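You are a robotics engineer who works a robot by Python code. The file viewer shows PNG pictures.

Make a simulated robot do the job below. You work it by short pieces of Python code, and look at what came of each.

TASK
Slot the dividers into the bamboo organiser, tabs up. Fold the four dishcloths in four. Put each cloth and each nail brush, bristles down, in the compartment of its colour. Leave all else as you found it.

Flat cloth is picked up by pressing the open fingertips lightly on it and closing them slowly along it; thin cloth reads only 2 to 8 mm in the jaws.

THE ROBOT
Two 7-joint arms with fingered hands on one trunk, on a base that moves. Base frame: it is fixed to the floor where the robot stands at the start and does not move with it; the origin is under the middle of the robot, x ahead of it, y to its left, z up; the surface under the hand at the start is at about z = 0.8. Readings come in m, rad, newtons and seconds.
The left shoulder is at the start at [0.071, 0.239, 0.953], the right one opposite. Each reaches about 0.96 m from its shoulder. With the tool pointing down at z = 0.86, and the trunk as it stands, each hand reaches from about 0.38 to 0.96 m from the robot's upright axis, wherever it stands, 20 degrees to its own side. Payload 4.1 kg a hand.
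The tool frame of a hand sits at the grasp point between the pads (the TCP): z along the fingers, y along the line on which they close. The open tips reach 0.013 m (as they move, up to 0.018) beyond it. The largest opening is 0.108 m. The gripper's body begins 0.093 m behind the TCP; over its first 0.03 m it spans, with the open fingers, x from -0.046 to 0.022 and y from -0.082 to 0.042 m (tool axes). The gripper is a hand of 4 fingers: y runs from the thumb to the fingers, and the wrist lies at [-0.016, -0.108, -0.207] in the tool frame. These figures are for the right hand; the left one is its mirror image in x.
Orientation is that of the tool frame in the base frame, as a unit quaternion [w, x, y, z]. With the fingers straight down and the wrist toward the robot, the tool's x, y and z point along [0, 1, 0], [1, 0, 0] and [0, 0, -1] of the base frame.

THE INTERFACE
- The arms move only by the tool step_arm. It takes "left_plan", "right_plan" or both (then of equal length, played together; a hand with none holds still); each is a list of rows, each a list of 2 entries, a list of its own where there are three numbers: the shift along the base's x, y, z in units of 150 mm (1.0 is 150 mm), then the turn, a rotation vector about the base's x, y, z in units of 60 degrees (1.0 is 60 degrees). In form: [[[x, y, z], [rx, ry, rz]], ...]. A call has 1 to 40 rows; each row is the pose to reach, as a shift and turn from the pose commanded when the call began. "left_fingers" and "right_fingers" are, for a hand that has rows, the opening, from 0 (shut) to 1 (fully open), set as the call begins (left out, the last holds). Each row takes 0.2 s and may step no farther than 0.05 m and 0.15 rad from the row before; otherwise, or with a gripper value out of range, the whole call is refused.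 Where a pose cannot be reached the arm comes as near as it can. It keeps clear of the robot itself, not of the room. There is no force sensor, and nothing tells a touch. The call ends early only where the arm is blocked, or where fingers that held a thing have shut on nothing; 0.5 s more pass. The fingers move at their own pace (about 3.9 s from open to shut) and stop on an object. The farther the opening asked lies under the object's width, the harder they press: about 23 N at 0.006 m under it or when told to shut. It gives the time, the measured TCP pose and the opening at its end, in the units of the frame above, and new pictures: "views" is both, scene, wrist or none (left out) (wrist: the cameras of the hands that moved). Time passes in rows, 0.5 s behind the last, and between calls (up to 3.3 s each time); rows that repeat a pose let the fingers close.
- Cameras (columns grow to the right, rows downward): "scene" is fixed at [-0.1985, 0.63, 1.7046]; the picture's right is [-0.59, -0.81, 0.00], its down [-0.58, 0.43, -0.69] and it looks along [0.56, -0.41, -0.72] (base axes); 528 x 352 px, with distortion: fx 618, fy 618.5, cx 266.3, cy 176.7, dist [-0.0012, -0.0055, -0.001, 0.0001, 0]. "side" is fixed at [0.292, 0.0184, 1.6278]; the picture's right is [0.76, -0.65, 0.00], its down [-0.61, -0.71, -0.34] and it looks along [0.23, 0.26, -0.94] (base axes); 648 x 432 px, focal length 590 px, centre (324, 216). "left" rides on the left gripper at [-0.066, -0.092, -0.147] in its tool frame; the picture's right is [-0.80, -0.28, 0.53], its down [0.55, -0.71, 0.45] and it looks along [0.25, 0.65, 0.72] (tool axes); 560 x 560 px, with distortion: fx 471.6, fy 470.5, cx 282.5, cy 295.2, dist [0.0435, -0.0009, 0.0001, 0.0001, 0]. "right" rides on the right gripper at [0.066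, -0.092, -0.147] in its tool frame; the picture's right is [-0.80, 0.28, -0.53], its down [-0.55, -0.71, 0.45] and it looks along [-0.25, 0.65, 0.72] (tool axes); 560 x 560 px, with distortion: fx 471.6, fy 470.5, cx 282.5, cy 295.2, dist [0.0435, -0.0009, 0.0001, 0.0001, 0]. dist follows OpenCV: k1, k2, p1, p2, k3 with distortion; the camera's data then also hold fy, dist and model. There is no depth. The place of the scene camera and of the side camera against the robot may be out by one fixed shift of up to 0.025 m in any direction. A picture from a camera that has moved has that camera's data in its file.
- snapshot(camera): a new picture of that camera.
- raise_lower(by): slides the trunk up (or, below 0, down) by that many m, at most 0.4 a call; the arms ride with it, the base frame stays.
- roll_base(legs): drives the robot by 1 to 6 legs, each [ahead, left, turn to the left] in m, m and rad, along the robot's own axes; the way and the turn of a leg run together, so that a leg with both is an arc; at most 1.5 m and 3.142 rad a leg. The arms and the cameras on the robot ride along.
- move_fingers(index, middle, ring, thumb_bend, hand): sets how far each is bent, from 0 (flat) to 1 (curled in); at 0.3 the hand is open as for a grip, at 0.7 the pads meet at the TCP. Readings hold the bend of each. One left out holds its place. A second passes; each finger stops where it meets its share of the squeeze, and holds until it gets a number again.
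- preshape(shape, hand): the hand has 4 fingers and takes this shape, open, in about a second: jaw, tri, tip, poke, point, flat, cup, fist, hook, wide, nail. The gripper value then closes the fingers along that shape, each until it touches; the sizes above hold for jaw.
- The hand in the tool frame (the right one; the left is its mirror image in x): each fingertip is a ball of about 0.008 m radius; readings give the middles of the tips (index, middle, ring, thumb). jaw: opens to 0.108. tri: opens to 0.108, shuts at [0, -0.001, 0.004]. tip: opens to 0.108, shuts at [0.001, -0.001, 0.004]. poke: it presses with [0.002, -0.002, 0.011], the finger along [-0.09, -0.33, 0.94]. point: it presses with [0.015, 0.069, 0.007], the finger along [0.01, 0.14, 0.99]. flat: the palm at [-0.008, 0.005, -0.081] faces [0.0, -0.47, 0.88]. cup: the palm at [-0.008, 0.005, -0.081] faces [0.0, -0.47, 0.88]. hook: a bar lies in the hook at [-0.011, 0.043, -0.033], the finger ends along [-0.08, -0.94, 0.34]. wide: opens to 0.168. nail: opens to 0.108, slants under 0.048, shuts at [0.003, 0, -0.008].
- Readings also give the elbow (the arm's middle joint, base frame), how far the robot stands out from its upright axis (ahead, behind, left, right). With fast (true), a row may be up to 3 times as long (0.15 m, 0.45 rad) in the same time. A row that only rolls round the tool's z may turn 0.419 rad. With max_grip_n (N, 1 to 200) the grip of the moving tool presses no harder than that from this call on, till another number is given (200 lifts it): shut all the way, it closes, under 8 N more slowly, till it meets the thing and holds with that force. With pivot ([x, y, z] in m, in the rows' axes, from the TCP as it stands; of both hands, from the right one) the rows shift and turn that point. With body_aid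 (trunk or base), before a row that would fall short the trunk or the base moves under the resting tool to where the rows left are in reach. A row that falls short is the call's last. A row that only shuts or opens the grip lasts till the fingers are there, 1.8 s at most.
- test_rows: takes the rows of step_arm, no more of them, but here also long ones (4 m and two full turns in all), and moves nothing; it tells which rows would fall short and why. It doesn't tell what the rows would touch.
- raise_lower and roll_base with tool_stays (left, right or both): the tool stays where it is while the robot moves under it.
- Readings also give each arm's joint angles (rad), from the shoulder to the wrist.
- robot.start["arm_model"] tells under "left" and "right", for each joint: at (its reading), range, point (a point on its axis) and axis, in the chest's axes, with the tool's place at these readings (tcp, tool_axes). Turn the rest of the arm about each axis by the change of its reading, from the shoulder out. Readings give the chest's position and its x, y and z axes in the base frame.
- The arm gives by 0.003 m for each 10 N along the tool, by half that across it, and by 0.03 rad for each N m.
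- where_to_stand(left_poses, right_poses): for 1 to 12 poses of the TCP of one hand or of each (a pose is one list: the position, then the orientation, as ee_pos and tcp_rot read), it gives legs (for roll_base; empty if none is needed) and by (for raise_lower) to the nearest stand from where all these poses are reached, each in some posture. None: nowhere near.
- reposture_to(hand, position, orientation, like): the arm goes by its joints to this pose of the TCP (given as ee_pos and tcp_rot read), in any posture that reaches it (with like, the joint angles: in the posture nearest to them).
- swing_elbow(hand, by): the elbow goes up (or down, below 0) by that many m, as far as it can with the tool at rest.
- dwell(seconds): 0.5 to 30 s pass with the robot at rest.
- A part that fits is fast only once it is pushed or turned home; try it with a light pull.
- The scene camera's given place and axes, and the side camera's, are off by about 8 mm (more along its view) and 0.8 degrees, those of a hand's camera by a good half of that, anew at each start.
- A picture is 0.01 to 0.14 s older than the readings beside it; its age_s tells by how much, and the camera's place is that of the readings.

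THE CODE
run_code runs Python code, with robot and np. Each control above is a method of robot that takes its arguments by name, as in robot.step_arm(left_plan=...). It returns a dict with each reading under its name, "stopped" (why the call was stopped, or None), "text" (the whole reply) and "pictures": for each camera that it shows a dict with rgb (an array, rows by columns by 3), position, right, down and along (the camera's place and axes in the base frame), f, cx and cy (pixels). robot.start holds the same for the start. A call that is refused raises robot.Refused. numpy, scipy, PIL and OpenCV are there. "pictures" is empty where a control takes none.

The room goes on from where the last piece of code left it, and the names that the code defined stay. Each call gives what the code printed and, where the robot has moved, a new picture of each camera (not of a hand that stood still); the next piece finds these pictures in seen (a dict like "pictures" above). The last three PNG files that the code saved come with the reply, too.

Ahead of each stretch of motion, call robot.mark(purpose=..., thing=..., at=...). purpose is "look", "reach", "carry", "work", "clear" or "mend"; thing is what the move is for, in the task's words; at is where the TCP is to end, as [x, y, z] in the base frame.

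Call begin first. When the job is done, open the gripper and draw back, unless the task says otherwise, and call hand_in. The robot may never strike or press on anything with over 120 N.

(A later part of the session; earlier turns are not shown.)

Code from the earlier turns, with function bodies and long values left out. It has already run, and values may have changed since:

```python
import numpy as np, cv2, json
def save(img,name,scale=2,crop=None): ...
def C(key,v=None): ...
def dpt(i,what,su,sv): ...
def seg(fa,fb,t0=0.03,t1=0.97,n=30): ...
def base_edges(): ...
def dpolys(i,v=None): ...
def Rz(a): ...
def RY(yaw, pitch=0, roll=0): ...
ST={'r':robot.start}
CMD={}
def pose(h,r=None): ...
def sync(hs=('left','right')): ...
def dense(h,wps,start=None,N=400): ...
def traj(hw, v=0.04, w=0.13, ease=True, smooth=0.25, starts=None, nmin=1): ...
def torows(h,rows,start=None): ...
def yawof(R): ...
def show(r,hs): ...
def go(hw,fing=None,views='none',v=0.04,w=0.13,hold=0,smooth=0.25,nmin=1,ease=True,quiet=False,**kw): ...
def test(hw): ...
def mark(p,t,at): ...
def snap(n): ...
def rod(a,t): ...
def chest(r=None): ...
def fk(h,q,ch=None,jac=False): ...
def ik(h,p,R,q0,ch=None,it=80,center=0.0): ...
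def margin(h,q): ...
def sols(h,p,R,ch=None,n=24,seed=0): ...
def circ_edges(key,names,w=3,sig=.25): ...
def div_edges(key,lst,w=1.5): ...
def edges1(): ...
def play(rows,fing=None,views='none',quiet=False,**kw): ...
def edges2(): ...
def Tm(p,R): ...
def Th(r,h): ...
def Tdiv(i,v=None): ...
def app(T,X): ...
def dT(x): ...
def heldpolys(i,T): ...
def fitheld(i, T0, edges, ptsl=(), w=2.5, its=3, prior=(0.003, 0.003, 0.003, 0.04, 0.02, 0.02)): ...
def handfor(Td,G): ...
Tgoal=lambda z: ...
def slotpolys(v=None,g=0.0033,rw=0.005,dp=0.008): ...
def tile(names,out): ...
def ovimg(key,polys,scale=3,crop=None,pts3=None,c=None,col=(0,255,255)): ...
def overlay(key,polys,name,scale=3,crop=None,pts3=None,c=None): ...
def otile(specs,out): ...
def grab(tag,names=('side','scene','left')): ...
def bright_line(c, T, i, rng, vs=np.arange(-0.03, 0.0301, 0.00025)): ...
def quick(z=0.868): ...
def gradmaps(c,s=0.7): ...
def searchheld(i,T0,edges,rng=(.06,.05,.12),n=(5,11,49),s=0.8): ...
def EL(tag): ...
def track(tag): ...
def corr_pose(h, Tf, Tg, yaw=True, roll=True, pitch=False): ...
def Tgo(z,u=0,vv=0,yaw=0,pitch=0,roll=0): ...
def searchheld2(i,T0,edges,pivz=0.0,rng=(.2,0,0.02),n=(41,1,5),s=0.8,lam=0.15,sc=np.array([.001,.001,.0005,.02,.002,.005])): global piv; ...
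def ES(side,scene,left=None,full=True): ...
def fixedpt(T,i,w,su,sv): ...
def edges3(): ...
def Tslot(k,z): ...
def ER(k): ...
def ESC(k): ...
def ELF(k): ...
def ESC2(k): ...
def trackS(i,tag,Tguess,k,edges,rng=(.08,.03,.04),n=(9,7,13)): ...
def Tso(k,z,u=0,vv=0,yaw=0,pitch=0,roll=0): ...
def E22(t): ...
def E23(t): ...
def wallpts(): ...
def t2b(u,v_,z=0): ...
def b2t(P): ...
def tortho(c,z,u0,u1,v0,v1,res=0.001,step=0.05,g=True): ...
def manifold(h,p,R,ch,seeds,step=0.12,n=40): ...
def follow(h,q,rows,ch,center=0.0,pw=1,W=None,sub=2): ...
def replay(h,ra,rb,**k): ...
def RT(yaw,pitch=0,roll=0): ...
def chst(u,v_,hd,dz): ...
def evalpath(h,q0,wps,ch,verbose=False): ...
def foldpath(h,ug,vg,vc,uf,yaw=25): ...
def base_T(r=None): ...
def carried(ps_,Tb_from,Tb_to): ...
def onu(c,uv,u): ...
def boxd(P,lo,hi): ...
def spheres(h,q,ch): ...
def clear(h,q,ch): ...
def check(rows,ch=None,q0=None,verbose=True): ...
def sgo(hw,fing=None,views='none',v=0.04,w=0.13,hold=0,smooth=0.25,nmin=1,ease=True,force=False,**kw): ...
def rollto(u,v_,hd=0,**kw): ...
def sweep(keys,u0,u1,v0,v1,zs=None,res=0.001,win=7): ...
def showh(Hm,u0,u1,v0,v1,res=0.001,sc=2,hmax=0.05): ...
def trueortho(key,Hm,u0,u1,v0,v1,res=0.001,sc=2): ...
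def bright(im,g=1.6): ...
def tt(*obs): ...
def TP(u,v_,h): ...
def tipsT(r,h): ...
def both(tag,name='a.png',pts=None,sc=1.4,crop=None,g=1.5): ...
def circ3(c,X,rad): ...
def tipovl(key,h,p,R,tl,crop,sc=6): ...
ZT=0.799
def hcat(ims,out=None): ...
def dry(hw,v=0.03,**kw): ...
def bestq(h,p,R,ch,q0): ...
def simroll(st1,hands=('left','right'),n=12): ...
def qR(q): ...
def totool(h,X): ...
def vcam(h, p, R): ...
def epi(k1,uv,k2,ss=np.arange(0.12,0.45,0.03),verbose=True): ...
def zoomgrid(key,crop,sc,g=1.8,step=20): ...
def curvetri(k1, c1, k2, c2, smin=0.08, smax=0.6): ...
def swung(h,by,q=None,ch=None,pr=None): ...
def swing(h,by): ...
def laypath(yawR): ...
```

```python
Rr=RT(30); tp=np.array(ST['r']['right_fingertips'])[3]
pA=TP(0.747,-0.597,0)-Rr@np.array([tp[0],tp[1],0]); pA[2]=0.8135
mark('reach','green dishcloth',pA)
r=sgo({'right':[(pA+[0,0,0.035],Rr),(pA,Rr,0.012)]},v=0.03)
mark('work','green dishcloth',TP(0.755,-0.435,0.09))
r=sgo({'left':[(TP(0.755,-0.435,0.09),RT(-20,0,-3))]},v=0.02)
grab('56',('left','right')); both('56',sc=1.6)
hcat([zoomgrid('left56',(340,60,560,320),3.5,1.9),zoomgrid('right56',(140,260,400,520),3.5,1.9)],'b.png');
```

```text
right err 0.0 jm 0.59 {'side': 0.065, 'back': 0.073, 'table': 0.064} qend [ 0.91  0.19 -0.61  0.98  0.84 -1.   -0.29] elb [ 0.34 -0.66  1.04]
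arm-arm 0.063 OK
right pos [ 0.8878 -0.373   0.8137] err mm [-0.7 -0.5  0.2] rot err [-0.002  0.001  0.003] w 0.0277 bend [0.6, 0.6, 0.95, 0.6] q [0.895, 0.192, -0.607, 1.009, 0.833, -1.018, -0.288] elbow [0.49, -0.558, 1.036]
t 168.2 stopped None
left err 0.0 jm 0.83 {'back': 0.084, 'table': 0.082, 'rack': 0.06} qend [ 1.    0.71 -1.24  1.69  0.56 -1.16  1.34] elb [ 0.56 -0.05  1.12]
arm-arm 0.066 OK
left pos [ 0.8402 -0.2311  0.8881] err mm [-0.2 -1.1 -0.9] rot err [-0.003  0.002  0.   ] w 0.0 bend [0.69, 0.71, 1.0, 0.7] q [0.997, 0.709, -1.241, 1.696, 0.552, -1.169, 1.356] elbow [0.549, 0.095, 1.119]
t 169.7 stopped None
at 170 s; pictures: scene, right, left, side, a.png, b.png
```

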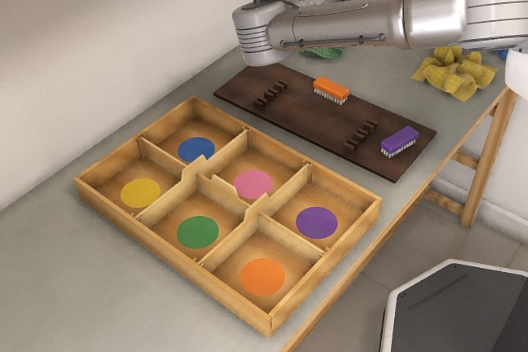

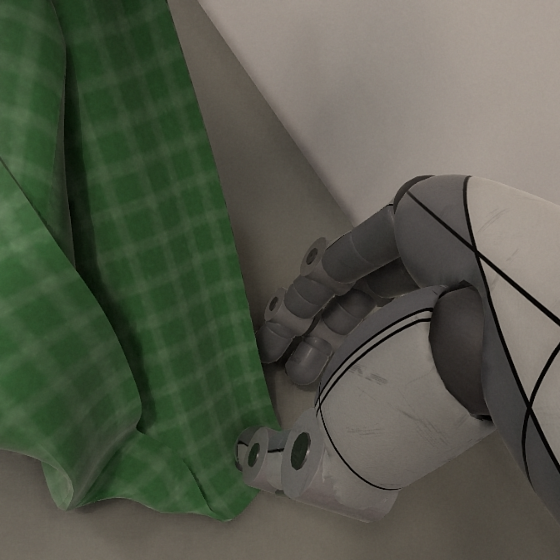

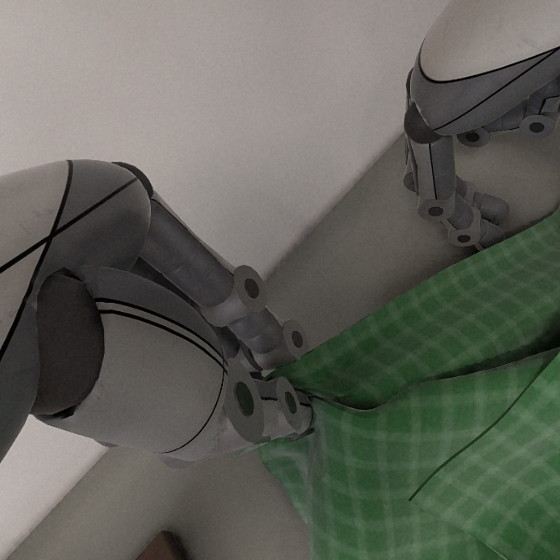

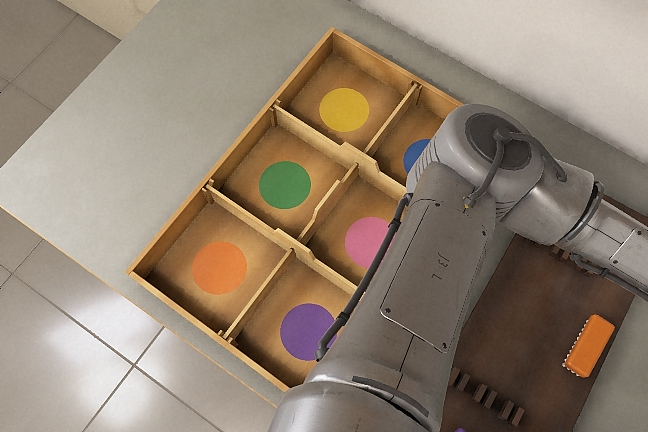

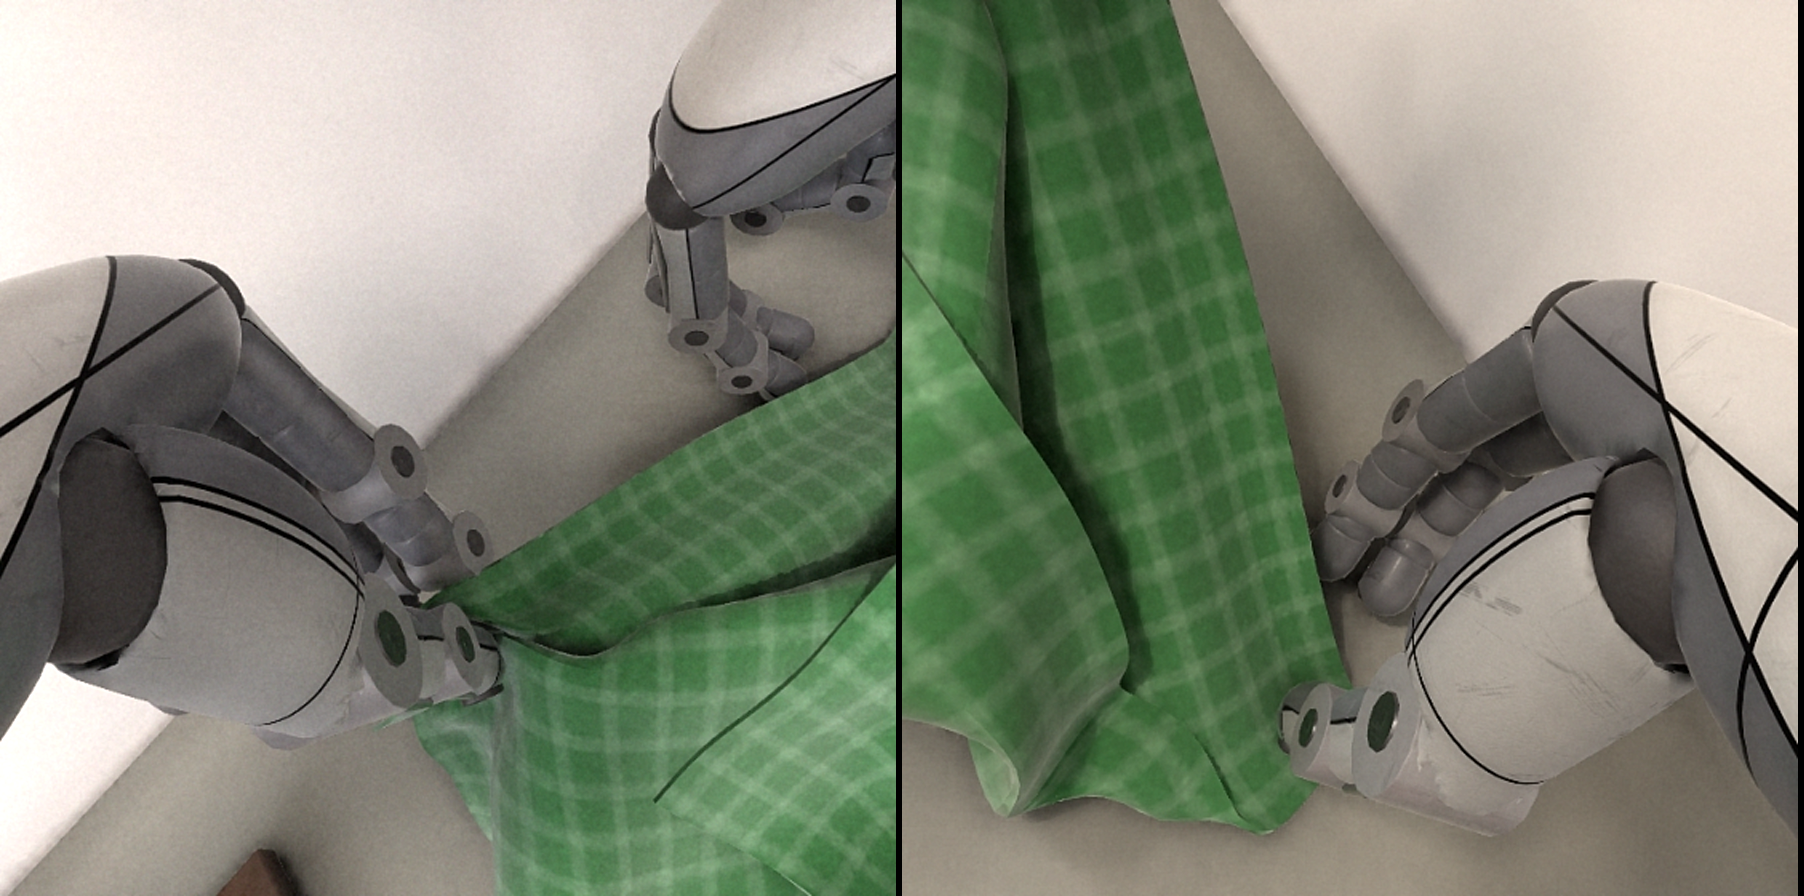

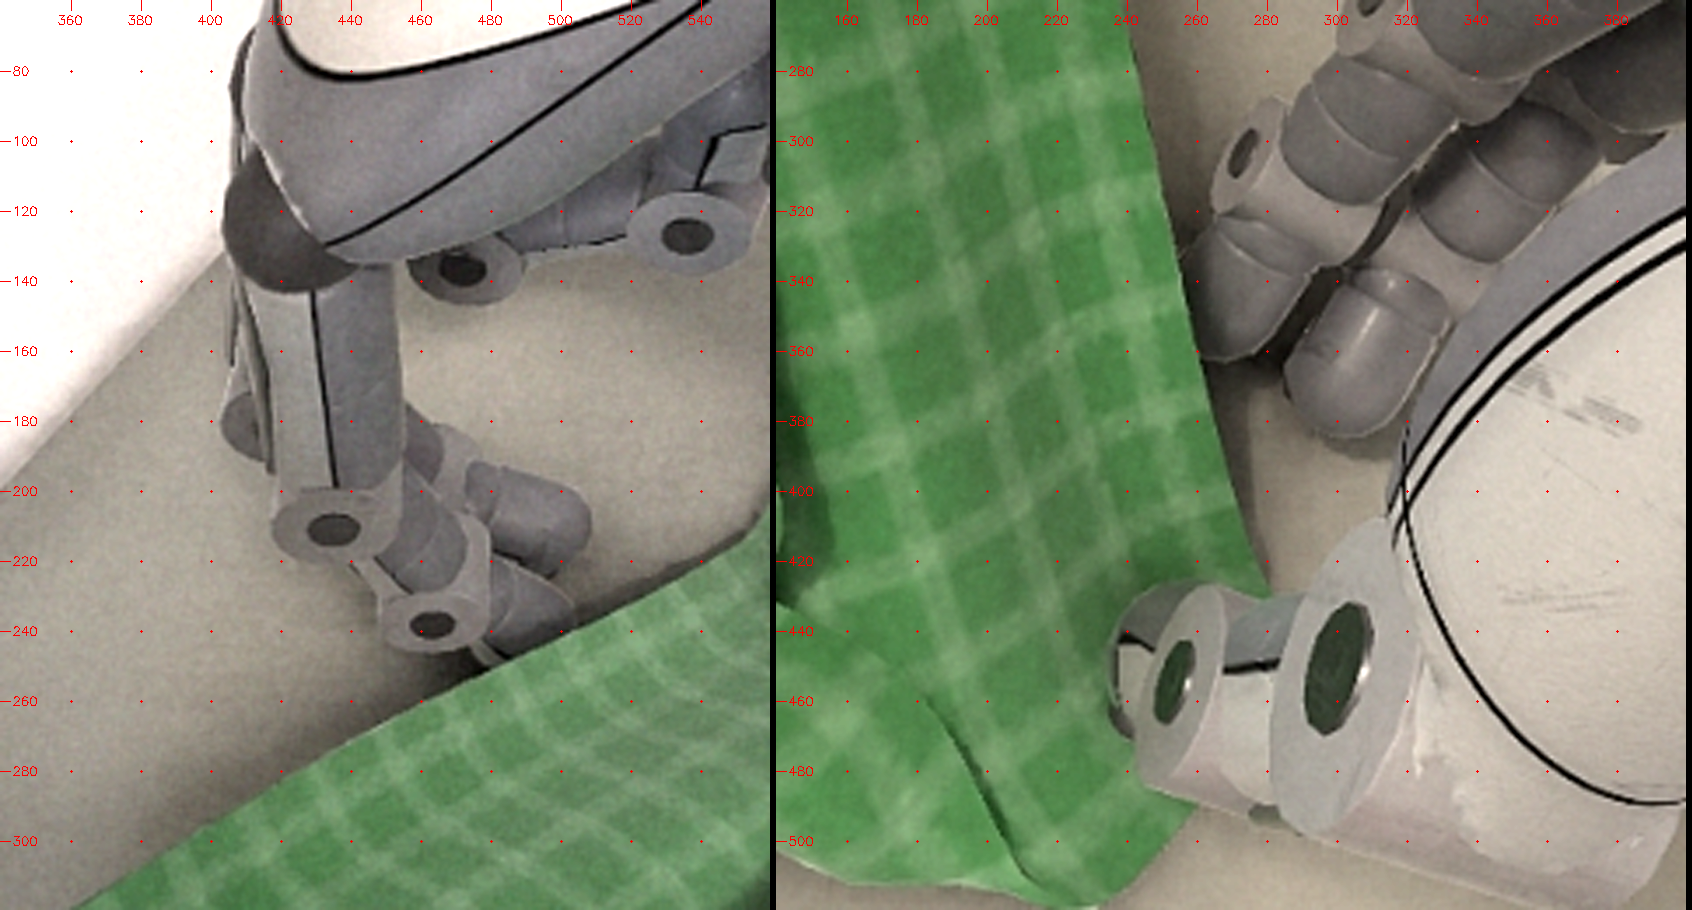

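```python
eR=[(280,427),(271,400),(262,363),(255,330),(248,290),(240,260),(215,160)]
eL=[(300,355),(360,319),(440,269),(480,251),(520,229),(550,213),(560,203)]
X=curvetri('right56',eR,'left56',eL,0.08,0.3); print(np.round([totool('right',x) for x in X],3))
```

```text
(280, 427) [ 0.766 -0.596  0.004] res 0.1 toolL [-0.142  0.065  0.093]
(271, 400) [ 0.801 -0.589 -0.042] res 0.1 toolL [-0.12   0.096  0.138]
(262, 363) [ 0.782 -0.57  -0.005] res 0.0 toolL [-0.111  0.072  0.101]
(255, 330) [ 0.743 -0.561  0.054] res 0.0 toolL [-0.12   0.032  0.042]
(248, 290) [ 0.729 -0.554  0.077] res 0.1 toolL [-0.119  0.017  0.018]
(240, 260) [ 0.725 -0.548  0.086] res 0.1 toolL [-0.115  0.011  0.01 ]
(215, 160) [ 0.715 -0.535  0.108] res 0.1 toolL [-0.107 -0.004 -0.013]
[[-0.01  -0.005  0.011]
 [-0.022  0.03   0.056]
 [ 0.004  0.023  0.02 ]
 [ 0.031 -0.007 -0.039]
 [ 0.045 -0.015 -0.063]
 [ 0.051 -0.016 -0.071]
 [ 0.069 -0.019 -0.093]]
at 170 s; pictures: none, as the robot has not moved
```

```python
r=sgo({'right':[CMD['right']]},fing={'right':0},max_grip_n=10)
print(r['right_fingertips'])
r=sgo({'right':[(TP(0.755,-0.605,0.09),RT(25))]},v=0.02)
grab('57',('left','right')); both('57',sc=1.6)
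```

```text
right err 0.0 jm 0.59 {'back': 0.073, 'table': 0.064} qend [ 0.9   0.18 -0.61  0.98  0.84 -1.01 -0.3 ] elb [ 0.34 -0.66  1.04]
arm-arm 0.084 OK
right pos [ 0.8883 -0.3723  0.8146] err mm [-0.2  0.2  1.1] rot err [-0.002  0.001  0.003] w 0.0 bend [0.7, 0.71, 0.98, 0.7] q [0.895, 0.192, -0.607, 1.009, 0.831, -1.016, -0.288] elbow [0.49, -0.558, 1.037]
t 172.3 stopped None
[[0.0092, 0.0011, 0.0041], [-0.0098, 0.0031, 0.0046], [-0.0267, -0.0085, -0.0653], [0.0, -0.0136, 0.0037]]
right err 0.0 jm 0.59 {'back': 0.074, 'table': 0.069} qend [ 0.89  0.27 -0.56  1.23  0.77 -1.18 -0.1 ] elb [ 0.33 -0.69  1.04]
arm-arm 0.069 OK
right pos [ 0.8827 -0.3946  0.8882] err mm [-0.7 -0.1 -0.8] rot err [0.002 0.004 0.001] w 0.0 bend [0.7, 0.7, 1.0, 0.7] q [0.881, 0.271, -0.555, 1.248, 0.766, -1.189, -0.098] elbow [0.487, -0.59, 1.04]
t 174.0 stopped None
at 174 s; pictures: scene, right, side, a.png
```

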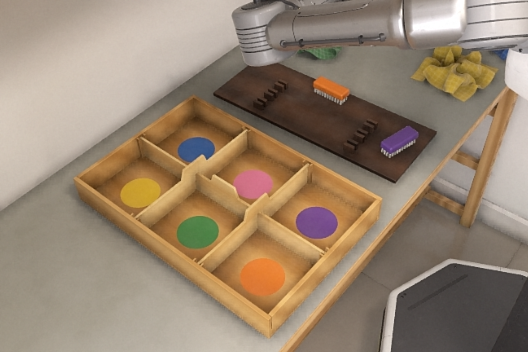

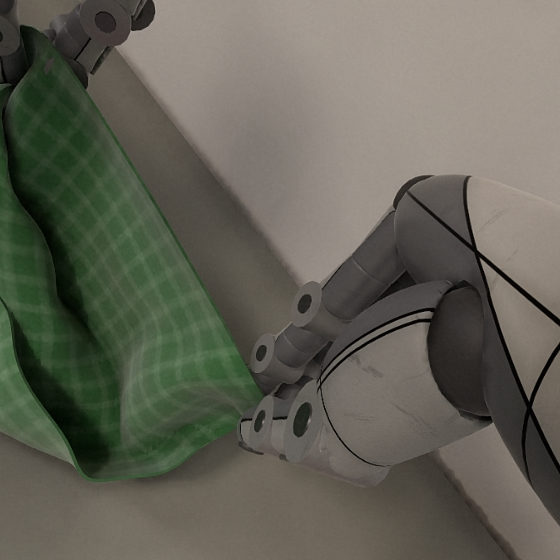

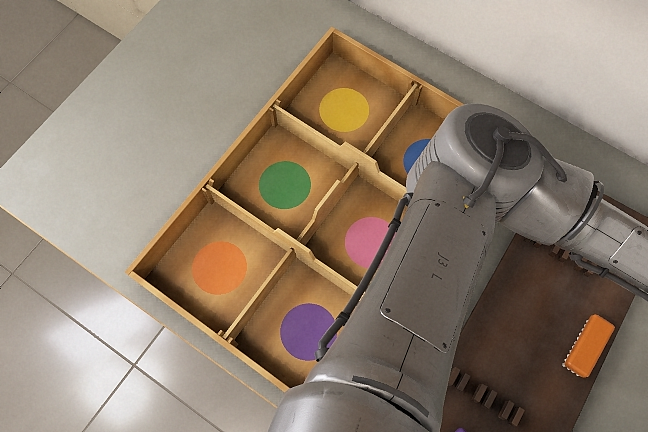

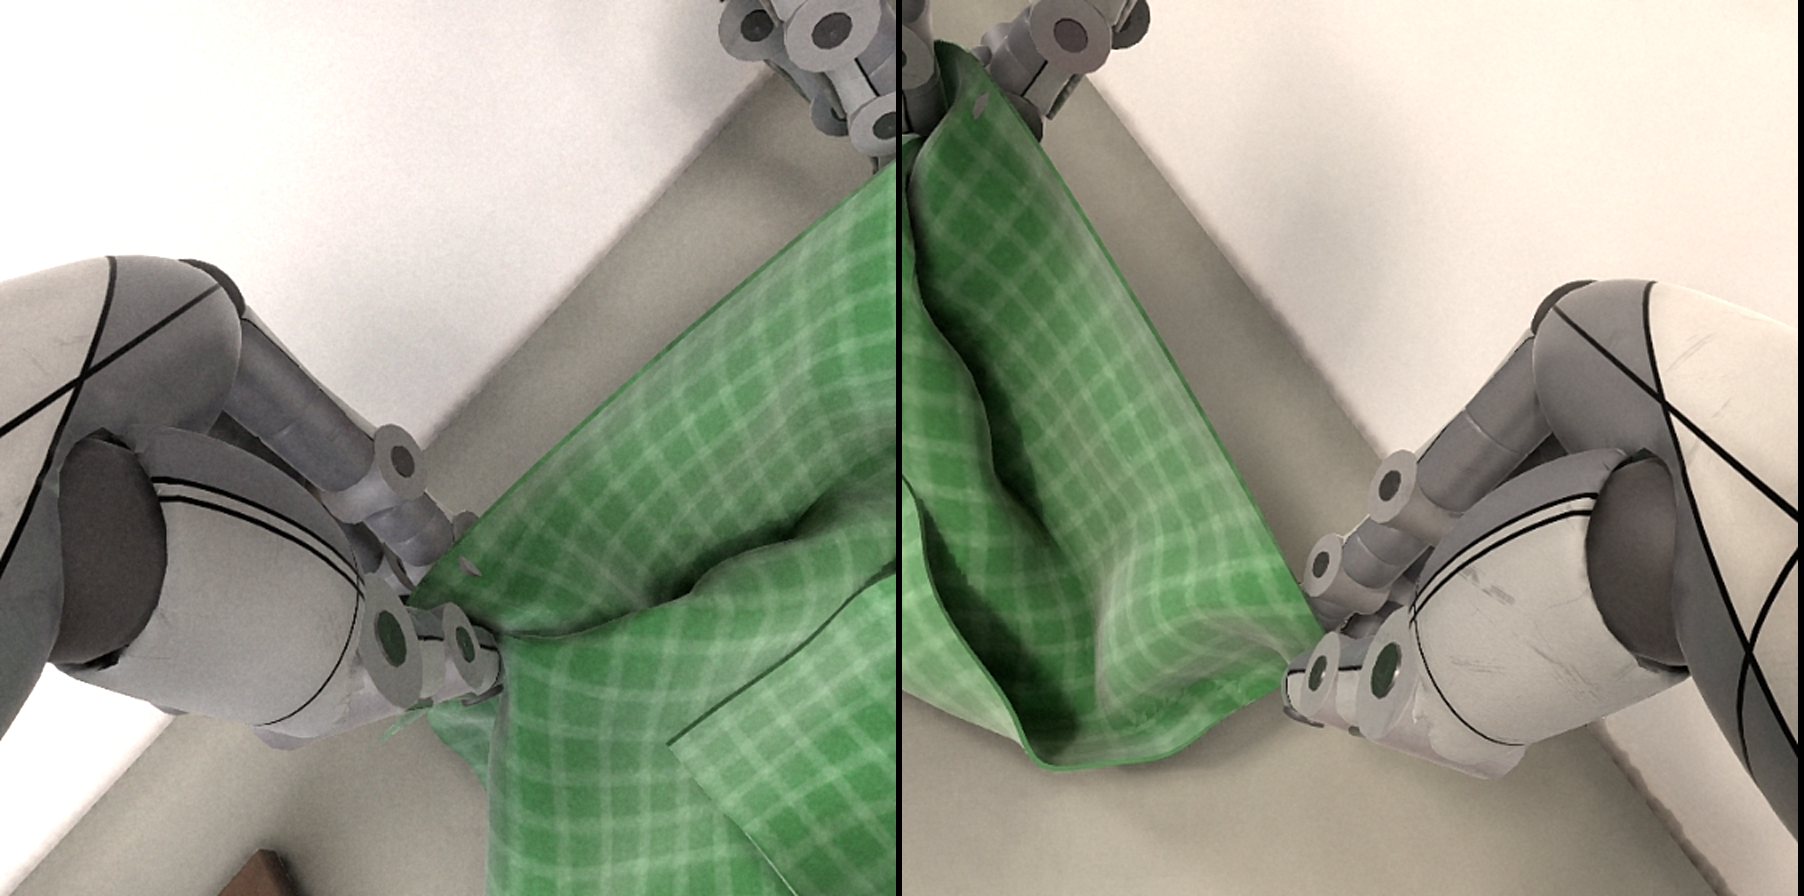

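```python
mark('work','green dishcloth',TP(0.68,-0.52,0.25))
hw={'left':[(TP(0.73,-0.435,0.18),RT(-20,0,-5)),(TP(0.69,-0.435,0.25),RT(-20,0,-8))],'right':[(TP(0.73,-0.607,0.18),RT(22,0,3)),(TP(0.69,-0.607,0.25),RT(20,0,5))]}
r=sgo(hw,v=0.03)
grab('58',('left','right','scene')); both('58',sc=1.6)
save(bright(ovimg('scene58',[],5,(280,0,510,120)),1.3),'b.png',1)
```

```text
left err 0.0 jm 0.45 {'back': 0.086, 'shelf': 0.061} qend [ 1.13  0.85 -1.09  2.07  0.78 -1.42  1.46] elb [ 0.57 -0.02  1.19]
right err 0.0 jm 0.43 {'side': 0.065, 'back': 0.087, 'shelf': 0.059} qend [ 0.92  0.39 -0.41  1.67  0.85 -1.58  0.2 ] elb [ 0.32 -0.74  1.07]
arm-arm 0.071 OK
left pos [ 0.7777 -0.2477  1.049 ] err mm [ 0.1 -1.2  0. ] rot err [-0.     0.004  0.004] w 0.0 bend [0.69, 0.71, 1.0, 0.7] q [1.141, 0.852, -1.087, 2.072, 0.784, -1.428, 1.468] elbow [0.559, 0.125, 1.194]
right pos [ 0.8207 -0.4135  1.0487] err mm [-0.3 -0.6 -0.3] rot err [-0.004  0.003  0.001] w 0.0 bend [0.7, 0.7, 1.0, 0.7] q [0.915, 0.386, -0.407, 1.681, 0.848, -1.587, 0.202] elbow [0.493, -0.633, 1.066]
t 176.6 stopped None
at 177 s; pictures: scene, right, left, side, a.png, b.png
```

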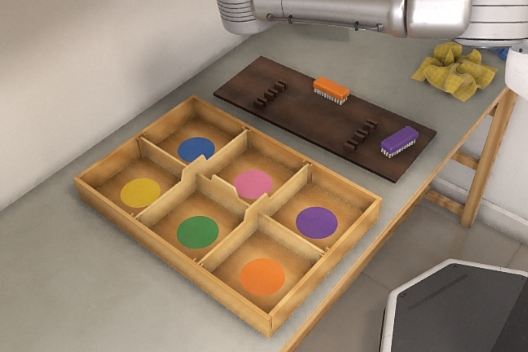

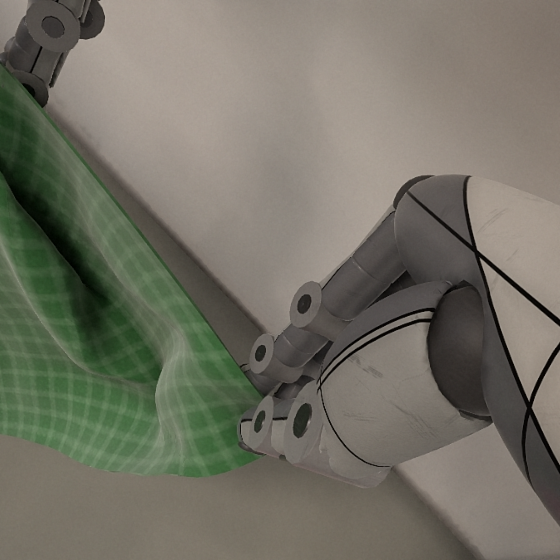

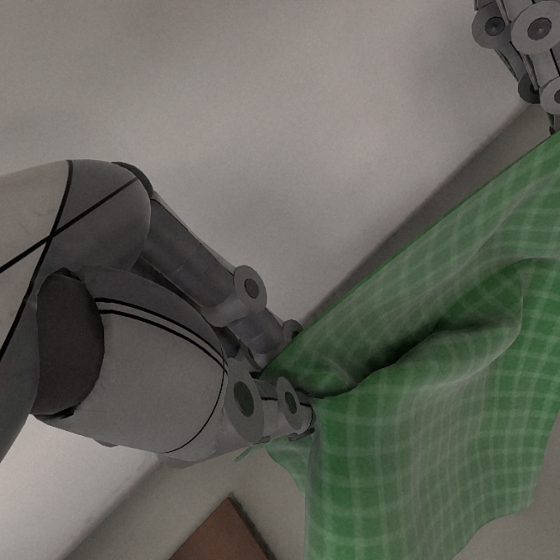

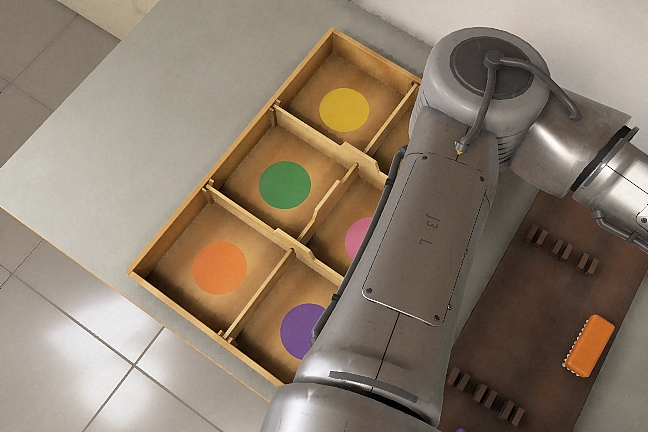

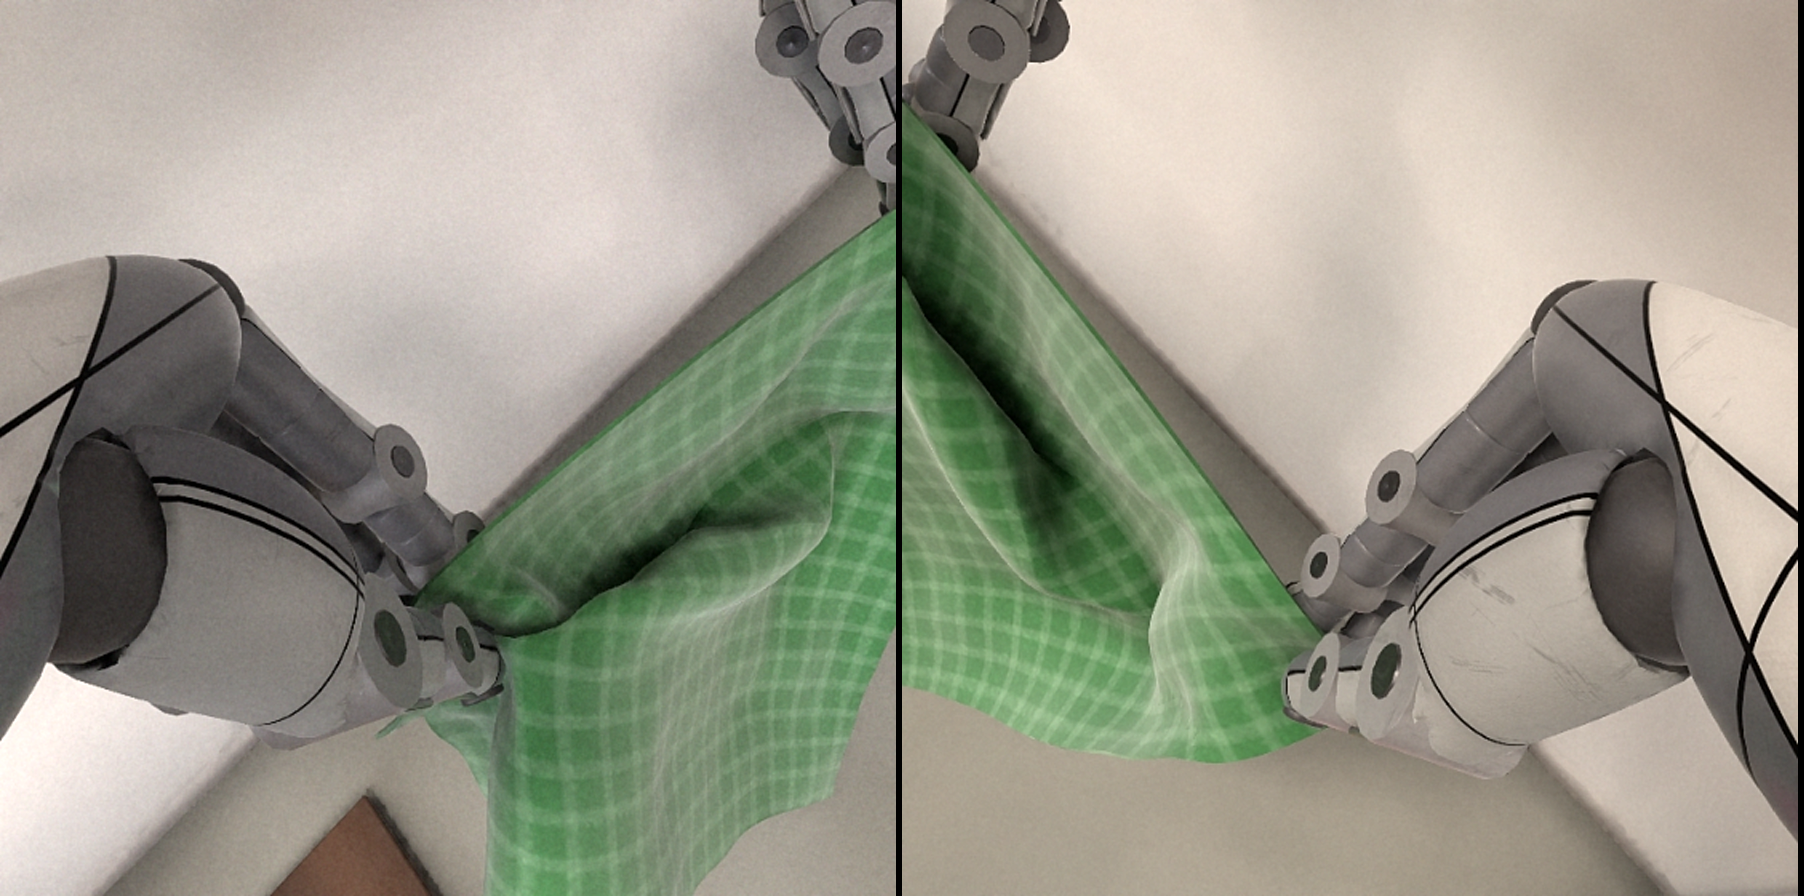

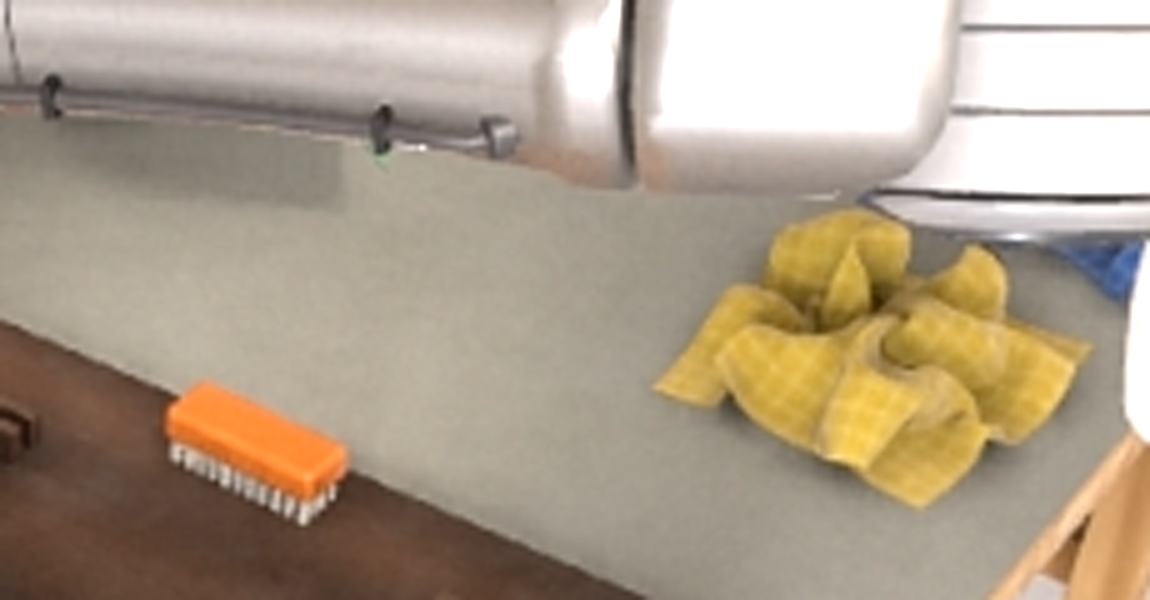

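```python
mark('mend','green dishcloth',TP(0.775,-0.435,0.024))
us=[0.60,0.635,0.69,0.745,0.775]; hs=[0.225,0.16,0.10,0.05,0.024]
hw={'left':[(TP(u,-0.435,h),RT(-20,0,-5)) for u,h in zip(us,hs)],'right':[(TP(u,-0.607,h),RT(20,0,3)) for u,h in zip(us,hs)]}
r=sgo(hw,v=0.028)
r=sgo({'left':[CMD['left']]},fing={'left':0.25})
r=sgo({'left':[(TP(0.772,-0.43,0.07),RT(-20,0,-3)),(TP(0.70,-0.40,0.15),RT(-25,0,0))]},v=0.025)
grab('59',('left','right','scene')); both('59',sc=1.6)
hcat([bright(tortho(C(k),ZT,0.50,0.89,-0.72,-0.32,res=0.0005),1.4) for k in('left59','right59')],'b.png');
```

```text
left err 0.0 jm 0.26 {'back': 0.063, 'shelf': 0.063, 'table': 0.071, 'rack': 0.054} qend [ 0.96  0.66 -1.32  1.5   0.52 -0.96  1.37] elb [ 0.55 -0.06  1.1 ]
right err 0.0 jm 0.37 {'side': 0.044, 'back': 0.064, 'shelf': 0.061, 'table': 0.072} qend [ 0.92  0.2  -0.6   0.96  0.8  -0.99 -0.12] elb [ 0.34 -0.67  1.04]
arm-arm 0.075 OK
left pos [ 0.8593 -0.2258  0.8232] err mm [-0.5 -0.8  0.2] rot err [ 0.001  0.003 -0.002] w 0.0 bend [0.69, 0.71, 1.0, 0.7] q [0.96, 0.658, -1.307, 1.513, 0.513, -0.979, 1.363] elbow [0.544, 0.082, 1.096]
right pos [ 0.9017 -0.392   0.8222] err mm [-1.6 -0.6 -0.8] rot err [-0.001  0.003  0.   ] w 0.0 bend [0.7, 0.7, 1.0, 0.7] q [0.904, 0.197, -0.574, 0.984, 0.775, -1.011, -0.122] elbow [0.492, -0.561, 1.04]
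t 180.8 stopped None
left err 0.0 jm 1.01 {'back': 0.063, 'table': 0.071, 'rack': 0.054} qend [ 0.96  0.65 -1.31  1.5   0.51 -0.97  1.36] elb [ 0.55 -0.06  1.1 ]
arm-arm 0.075 OK
left pos [ 0.8599 -0.2256  0.8228] err mm [ 0.1 -0.6 -0.2] rot err [-0.     0.002  0.001] w 0.0265 bend [0.6, 0.6, 0.95, 0.6] q [0.958, 0.658, -1.306, 1.513, 0.51, -0.977, 1.365] elbow [0.544, 0.082, 1.096]
t 182.2 stopped None
left err 0.0 jm 0.51 {'back': 0.064, 'table': 0.079, 'rack': 0.059} qend [ 1.06  0.88 -1.27  2.01  0.61 -1.28  1.38] elb [ 0.56 -0.    1.17]
arm-arm 0.076 OK
left pos [ 0.7788 -0.2102  0.9487] err mm [ 0.4 -0.1 -0.3] rot err [-0.002 -0.001  0.007] w 0.0265 bend [0.6, 0.6, 0.95, 0.6] q [1.054, 0.873, -1.269, 2.014, 0.607, -1.292, 1.386] elbow [0.542, 0.141, 1.166]
t 184.3 stopped None
at 184 s; pictures: scene, right, left, side, a.png, b.png
```

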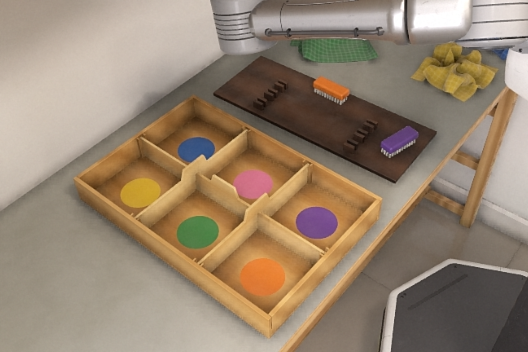

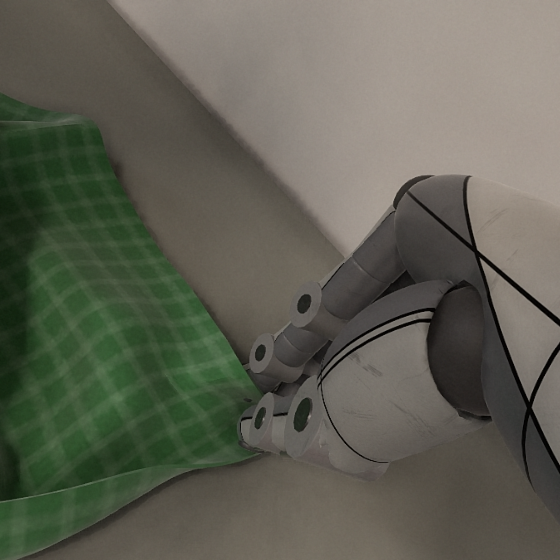

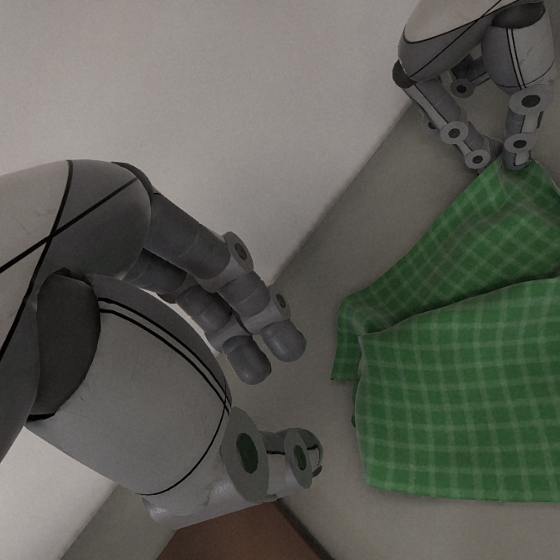

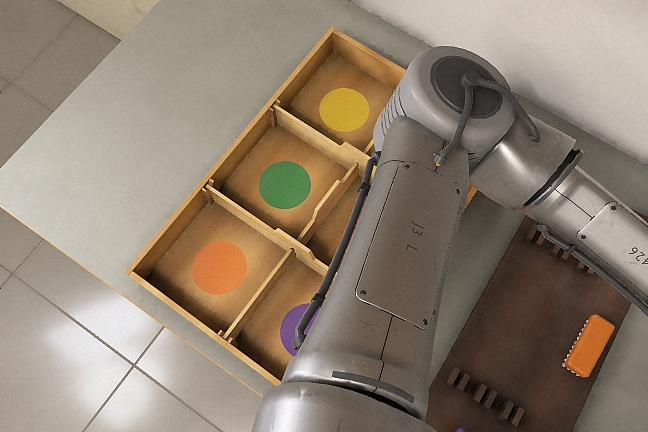

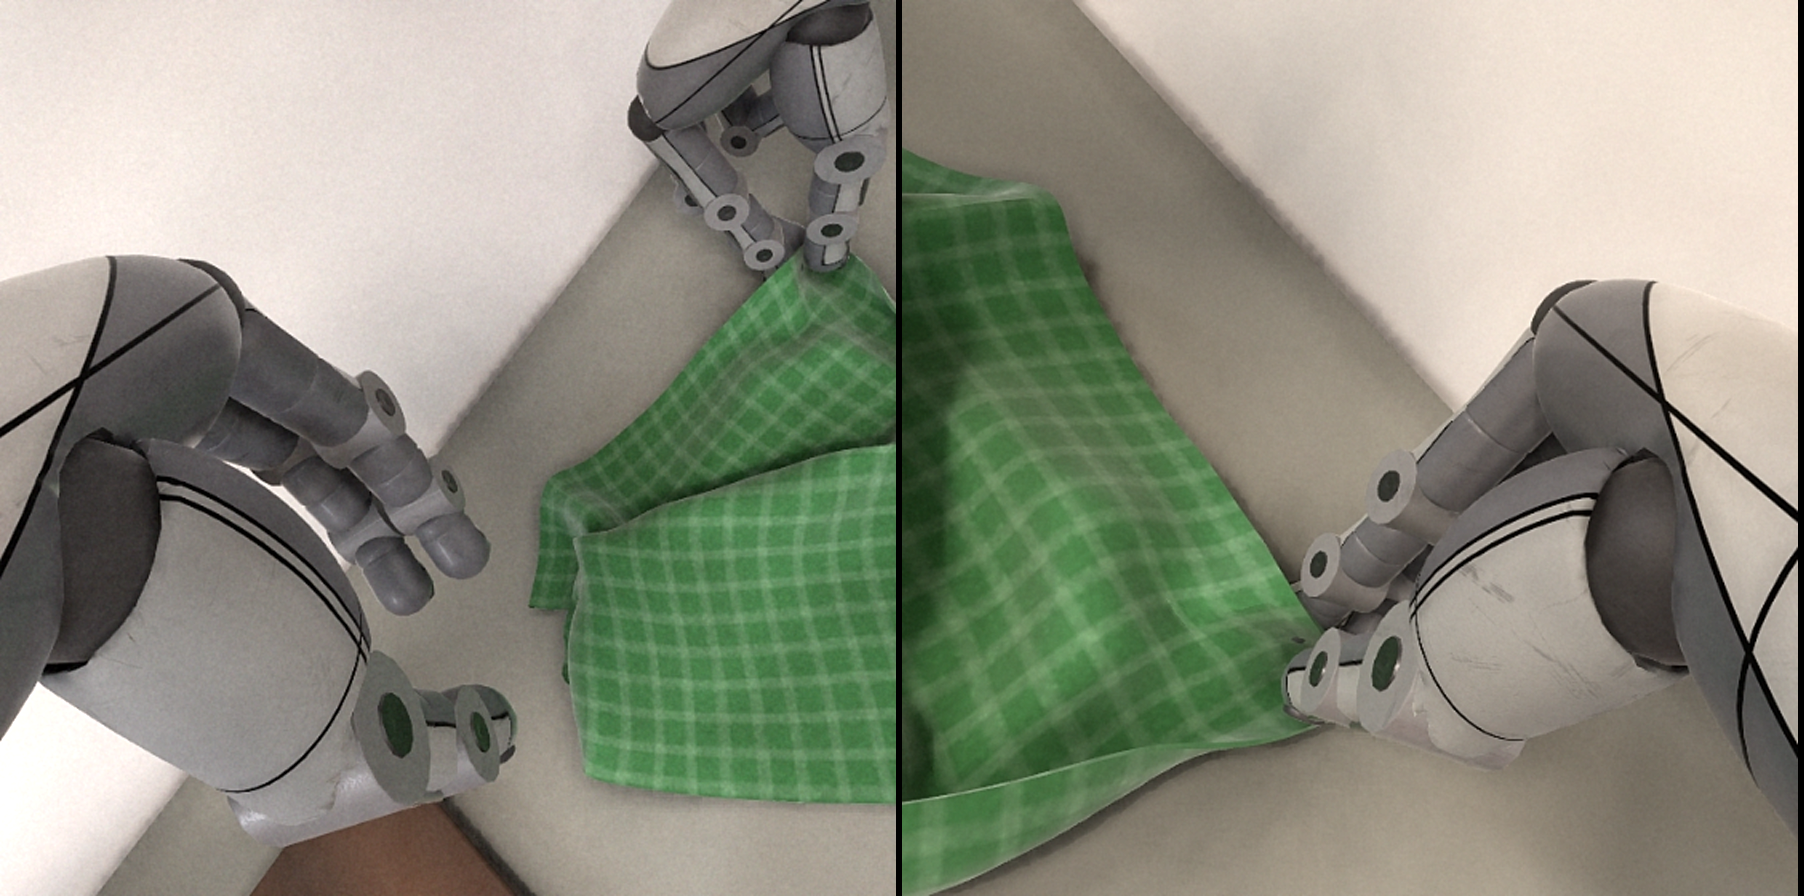

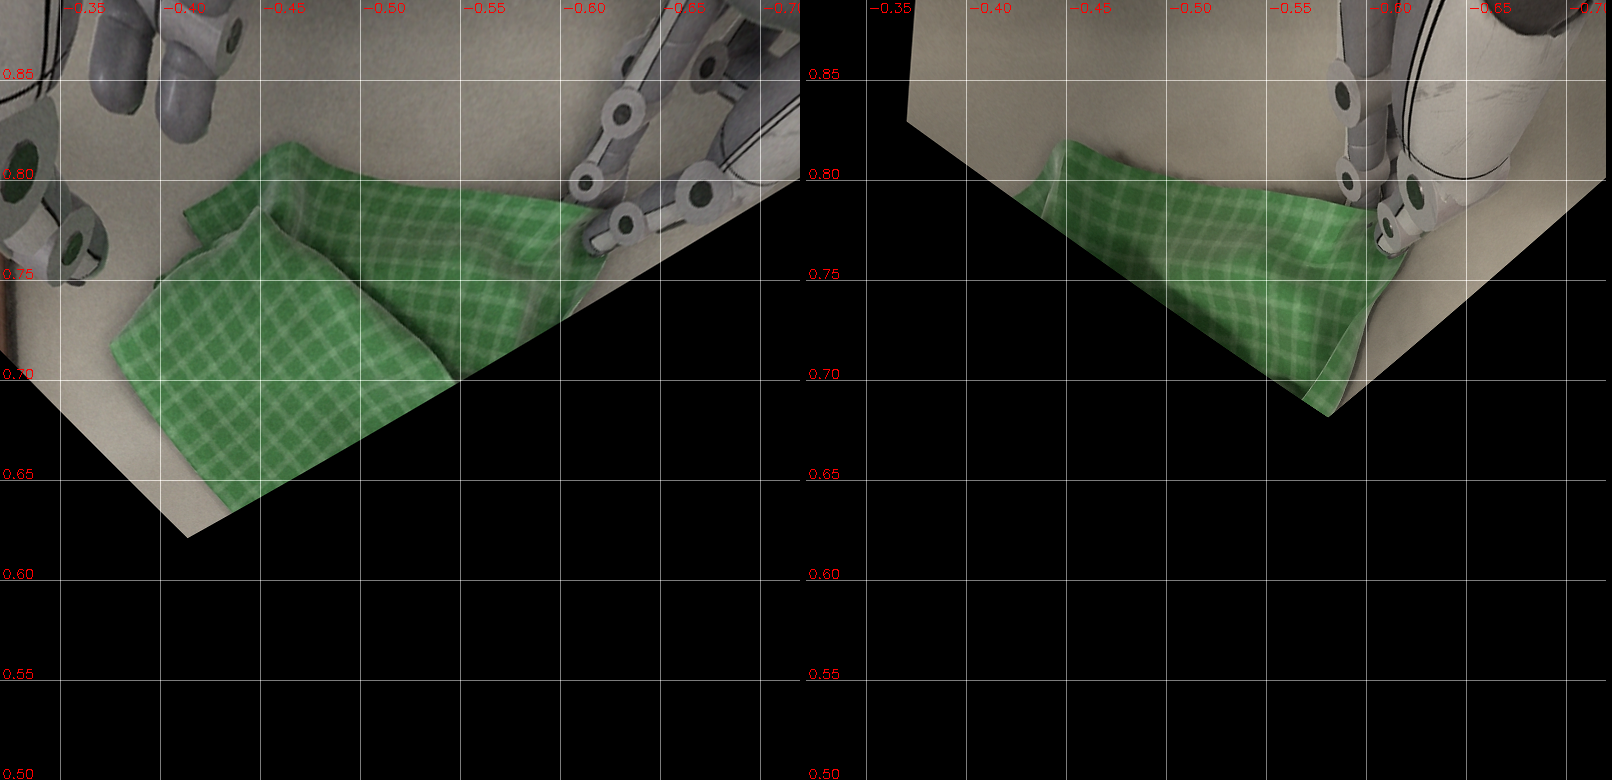

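```python
hcat([zoomgrid('left59',(310,250,450,450),5.5,1.8),zoomgrid('right59',(0,70,170,270),5.5,1.8)],'a.png')
hcat([bright(ovimg('scene59',[],6,(270,10,420,90)),1.3),bright(tortho(C('scene59'),ZT,0.50,0.89,-0.72,-0.32,res=0.0006),1.3)],'b.png');
```

```text
at 184 s; pictures: a.png, b.png
```

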